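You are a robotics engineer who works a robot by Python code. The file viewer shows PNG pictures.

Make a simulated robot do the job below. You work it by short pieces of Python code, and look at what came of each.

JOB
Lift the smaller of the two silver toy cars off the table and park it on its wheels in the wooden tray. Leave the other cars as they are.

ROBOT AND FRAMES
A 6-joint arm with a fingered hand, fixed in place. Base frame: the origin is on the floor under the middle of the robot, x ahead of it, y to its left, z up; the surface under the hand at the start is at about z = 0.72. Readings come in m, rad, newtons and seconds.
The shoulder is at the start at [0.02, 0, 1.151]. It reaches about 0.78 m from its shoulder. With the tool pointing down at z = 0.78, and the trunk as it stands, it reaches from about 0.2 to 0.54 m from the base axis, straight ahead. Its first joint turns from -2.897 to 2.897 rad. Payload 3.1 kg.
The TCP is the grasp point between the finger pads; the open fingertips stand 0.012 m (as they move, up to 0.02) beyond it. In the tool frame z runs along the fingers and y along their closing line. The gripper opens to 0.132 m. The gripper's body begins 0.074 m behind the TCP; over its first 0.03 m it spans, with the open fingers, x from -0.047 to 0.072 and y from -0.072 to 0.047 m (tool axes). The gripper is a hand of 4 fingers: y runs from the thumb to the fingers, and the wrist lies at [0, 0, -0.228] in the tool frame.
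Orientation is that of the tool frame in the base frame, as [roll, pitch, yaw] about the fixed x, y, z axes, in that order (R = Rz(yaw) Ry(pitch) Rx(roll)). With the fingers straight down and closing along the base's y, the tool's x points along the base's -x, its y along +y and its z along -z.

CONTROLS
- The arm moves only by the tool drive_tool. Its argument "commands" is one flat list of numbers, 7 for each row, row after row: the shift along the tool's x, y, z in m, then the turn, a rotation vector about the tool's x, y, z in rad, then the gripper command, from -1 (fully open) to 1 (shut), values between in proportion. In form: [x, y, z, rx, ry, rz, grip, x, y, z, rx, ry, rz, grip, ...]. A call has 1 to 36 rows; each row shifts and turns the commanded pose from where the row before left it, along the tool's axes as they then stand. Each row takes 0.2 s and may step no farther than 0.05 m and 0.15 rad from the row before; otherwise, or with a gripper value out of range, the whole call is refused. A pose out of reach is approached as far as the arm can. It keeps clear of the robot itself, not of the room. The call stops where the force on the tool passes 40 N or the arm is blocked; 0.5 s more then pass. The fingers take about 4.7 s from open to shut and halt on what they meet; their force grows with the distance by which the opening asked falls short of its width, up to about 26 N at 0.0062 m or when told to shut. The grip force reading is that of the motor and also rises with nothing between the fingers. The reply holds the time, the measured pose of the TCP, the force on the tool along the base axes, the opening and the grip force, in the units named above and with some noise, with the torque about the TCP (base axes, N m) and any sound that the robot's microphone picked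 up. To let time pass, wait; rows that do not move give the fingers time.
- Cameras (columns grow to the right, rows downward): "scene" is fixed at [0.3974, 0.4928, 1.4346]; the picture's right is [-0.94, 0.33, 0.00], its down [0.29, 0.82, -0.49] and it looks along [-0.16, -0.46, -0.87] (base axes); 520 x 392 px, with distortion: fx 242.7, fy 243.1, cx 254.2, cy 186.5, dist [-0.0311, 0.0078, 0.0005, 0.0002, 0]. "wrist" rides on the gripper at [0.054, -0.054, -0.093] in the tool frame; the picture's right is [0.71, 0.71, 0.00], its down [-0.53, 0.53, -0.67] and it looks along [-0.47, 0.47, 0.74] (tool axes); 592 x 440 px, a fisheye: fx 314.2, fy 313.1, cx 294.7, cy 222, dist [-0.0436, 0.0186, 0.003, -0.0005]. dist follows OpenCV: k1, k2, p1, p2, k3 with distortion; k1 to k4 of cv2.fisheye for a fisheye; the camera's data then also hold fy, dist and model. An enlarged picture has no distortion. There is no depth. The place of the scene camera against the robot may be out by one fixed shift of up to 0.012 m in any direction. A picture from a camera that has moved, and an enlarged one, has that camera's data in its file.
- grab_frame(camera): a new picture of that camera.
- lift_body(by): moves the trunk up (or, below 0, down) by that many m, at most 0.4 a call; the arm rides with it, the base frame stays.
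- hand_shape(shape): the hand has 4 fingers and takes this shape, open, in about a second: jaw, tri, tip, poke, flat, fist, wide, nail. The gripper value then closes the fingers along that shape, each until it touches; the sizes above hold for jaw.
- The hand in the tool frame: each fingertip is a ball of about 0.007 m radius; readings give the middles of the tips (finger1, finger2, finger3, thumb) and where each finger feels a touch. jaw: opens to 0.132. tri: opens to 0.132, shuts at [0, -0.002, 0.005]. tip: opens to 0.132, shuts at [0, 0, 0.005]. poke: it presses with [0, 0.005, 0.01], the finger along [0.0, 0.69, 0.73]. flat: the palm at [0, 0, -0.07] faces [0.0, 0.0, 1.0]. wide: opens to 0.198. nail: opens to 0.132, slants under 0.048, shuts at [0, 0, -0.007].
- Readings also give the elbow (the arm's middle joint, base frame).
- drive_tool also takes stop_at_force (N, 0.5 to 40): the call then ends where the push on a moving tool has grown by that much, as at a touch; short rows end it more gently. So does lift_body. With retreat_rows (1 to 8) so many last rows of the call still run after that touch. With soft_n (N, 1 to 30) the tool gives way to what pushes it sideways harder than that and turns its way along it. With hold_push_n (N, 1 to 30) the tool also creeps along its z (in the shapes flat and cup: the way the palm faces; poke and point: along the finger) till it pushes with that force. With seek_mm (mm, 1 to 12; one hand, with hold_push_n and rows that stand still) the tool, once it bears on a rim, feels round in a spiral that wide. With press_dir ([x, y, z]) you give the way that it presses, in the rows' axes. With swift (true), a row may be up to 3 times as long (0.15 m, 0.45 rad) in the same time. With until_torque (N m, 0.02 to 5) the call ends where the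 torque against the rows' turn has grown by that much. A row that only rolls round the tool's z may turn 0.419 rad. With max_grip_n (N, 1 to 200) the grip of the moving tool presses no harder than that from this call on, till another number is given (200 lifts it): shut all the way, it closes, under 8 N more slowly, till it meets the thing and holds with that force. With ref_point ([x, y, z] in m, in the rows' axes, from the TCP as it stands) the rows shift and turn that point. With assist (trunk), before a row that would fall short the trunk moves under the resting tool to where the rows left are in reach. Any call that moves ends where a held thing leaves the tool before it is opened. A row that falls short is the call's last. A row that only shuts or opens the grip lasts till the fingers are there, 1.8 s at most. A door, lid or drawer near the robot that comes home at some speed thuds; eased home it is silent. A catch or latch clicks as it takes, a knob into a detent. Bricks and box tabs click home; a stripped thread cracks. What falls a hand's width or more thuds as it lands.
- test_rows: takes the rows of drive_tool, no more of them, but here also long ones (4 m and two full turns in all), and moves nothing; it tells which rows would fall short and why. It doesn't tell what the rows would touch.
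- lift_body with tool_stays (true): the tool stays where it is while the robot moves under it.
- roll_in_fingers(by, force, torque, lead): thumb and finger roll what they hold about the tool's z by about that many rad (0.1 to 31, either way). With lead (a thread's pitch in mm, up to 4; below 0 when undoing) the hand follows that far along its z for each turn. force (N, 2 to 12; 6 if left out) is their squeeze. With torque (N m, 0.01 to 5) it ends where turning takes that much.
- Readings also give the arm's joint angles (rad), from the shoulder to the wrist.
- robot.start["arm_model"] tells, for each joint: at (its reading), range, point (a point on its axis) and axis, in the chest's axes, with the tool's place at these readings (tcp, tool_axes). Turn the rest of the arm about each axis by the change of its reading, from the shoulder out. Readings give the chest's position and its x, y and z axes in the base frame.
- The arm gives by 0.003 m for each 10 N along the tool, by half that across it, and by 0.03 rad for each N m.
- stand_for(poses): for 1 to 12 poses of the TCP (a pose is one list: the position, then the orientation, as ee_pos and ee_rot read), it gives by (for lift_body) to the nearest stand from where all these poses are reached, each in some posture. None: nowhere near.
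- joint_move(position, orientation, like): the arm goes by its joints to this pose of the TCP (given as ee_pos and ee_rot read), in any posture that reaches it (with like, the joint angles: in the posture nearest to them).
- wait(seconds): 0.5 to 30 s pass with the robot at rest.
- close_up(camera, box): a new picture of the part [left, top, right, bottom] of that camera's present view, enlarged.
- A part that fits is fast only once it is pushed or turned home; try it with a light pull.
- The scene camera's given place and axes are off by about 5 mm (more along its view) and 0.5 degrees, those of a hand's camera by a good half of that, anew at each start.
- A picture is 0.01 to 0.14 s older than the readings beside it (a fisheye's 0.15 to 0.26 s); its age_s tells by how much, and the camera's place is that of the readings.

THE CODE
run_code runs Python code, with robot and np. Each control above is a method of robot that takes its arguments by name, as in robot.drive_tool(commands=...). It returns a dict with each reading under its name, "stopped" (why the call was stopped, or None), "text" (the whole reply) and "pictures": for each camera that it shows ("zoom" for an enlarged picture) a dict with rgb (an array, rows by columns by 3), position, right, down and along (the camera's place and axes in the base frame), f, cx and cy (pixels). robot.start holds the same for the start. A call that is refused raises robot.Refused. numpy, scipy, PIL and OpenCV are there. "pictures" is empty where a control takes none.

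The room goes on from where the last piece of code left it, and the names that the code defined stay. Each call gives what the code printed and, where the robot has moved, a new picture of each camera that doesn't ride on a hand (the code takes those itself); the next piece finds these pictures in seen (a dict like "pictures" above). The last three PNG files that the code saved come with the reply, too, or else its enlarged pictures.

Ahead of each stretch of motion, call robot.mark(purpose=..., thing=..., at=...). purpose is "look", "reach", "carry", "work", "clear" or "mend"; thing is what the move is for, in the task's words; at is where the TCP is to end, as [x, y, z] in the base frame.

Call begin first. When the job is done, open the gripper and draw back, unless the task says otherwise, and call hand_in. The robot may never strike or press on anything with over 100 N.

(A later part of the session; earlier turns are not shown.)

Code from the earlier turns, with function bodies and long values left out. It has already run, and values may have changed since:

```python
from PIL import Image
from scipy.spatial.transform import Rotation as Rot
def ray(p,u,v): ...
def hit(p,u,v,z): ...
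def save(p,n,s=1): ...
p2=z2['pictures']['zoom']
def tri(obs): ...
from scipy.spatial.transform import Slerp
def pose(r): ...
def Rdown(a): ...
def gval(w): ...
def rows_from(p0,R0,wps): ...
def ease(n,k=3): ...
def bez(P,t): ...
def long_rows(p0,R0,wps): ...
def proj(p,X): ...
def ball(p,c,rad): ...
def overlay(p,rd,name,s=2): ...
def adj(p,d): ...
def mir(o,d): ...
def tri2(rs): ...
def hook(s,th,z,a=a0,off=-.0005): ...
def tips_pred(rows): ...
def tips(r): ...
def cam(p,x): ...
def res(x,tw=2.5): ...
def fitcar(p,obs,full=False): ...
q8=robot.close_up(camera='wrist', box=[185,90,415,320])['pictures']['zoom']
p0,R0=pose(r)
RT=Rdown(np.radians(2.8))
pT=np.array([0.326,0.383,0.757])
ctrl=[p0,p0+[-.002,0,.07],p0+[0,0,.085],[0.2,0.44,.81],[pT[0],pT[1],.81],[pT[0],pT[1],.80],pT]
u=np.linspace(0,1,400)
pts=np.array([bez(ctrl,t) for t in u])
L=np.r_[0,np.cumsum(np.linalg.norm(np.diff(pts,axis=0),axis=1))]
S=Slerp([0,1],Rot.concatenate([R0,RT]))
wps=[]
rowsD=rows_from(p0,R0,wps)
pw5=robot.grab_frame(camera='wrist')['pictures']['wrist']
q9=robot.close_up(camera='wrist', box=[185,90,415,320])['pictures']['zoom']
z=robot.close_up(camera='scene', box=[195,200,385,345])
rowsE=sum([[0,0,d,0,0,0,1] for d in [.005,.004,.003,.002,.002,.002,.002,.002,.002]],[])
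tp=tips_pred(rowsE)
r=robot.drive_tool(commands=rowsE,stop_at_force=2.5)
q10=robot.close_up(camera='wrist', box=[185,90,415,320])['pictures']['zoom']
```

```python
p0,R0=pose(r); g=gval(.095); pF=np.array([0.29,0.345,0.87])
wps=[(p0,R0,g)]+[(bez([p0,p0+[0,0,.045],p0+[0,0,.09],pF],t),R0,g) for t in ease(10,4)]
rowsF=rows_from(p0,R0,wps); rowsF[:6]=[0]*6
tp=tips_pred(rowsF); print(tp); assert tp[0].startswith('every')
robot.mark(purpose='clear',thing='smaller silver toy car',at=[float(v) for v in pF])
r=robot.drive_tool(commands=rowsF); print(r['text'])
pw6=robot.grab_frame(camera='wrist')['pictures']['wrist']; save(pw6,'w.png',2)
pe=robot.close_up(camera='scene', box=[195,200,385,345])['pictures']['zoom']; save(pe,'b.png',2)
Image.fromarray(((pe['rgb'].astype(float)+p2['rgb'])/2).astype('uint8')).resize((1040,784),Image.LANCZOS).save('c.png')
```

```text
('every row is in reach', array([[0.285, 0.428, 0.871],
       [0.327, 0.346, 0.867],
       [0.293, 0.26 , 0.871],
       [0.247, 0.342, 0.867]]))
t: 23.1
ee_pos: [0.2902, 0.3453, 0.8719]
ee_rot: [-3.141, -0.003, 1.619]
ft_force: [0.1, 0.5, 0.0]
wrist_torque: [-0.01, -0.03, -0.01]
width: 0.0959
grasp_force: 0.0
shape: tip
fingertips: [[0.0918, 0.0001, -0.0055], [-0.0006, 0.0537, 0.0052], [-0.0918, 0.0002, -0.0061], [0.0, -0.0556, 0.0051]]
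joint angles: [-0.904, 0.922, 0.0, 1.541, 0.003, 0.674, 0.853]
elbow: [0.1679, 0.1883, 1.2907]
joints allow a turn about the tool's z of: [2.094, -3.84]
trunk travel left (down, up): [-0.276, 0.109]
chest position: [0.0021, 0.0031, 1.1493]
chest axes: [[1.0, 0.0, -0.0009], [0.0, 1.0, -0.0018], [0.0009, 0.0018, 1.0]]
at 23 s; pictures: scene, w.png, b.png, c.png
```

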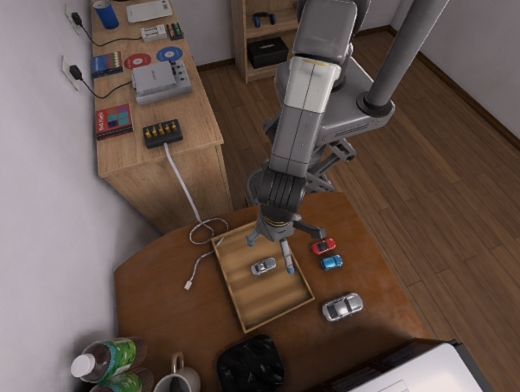

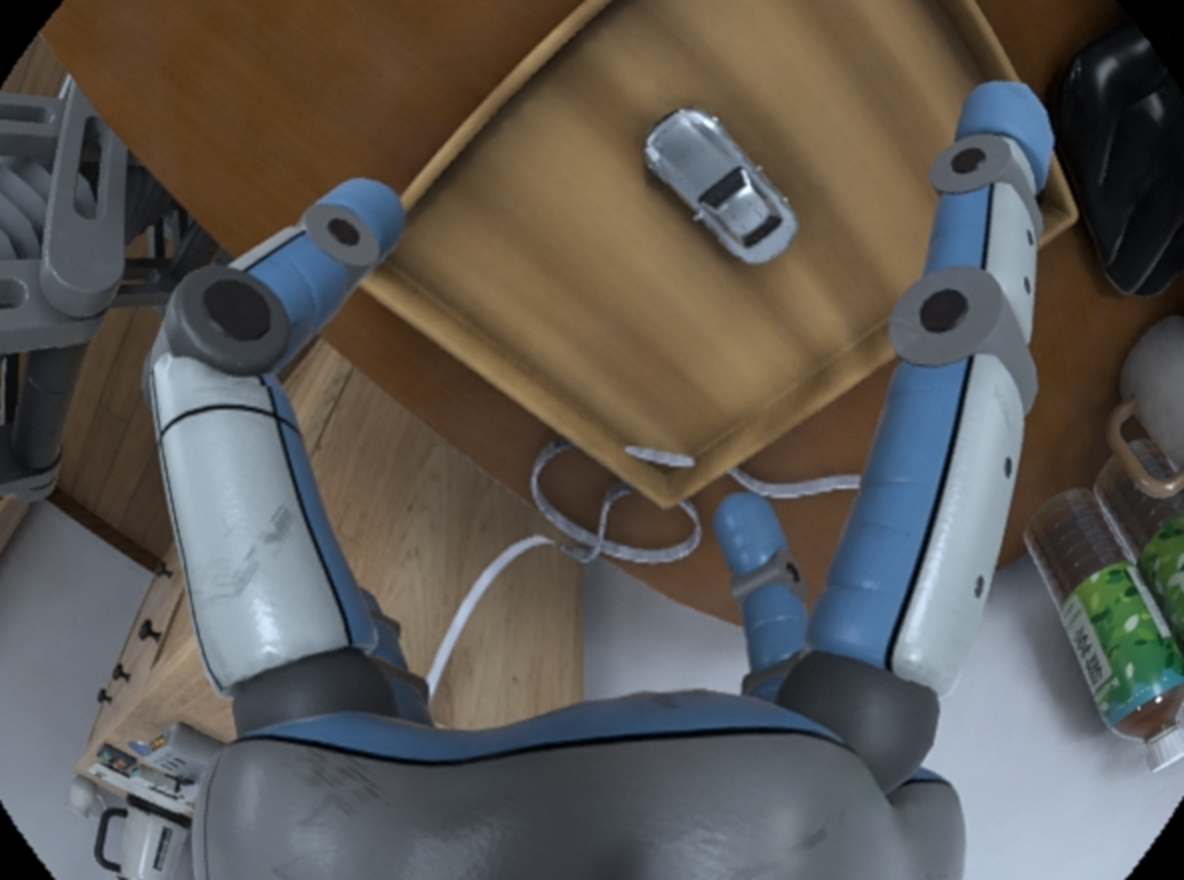

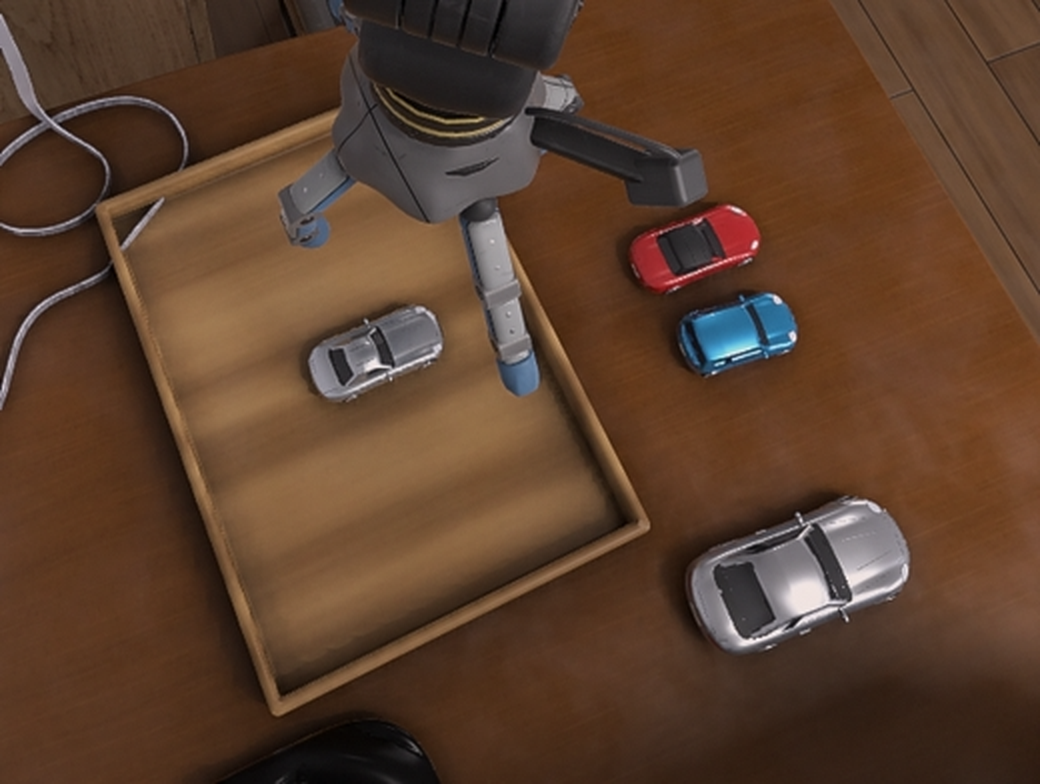

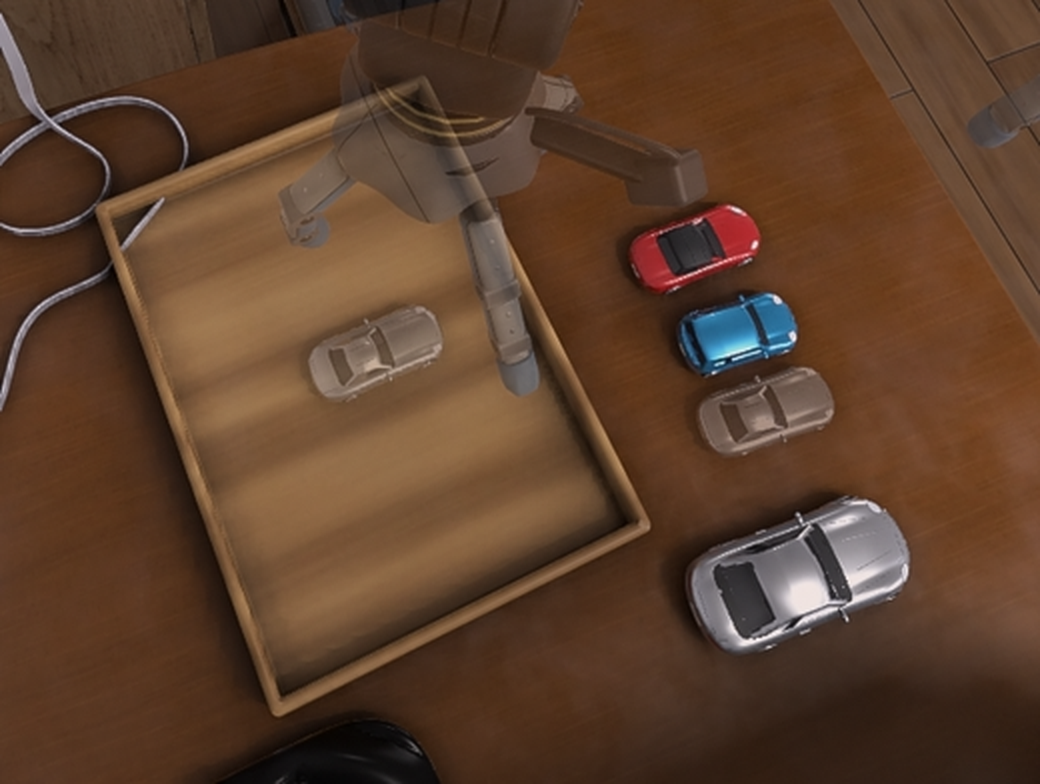

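Request:
hand_in()

```text
Handed in.
```

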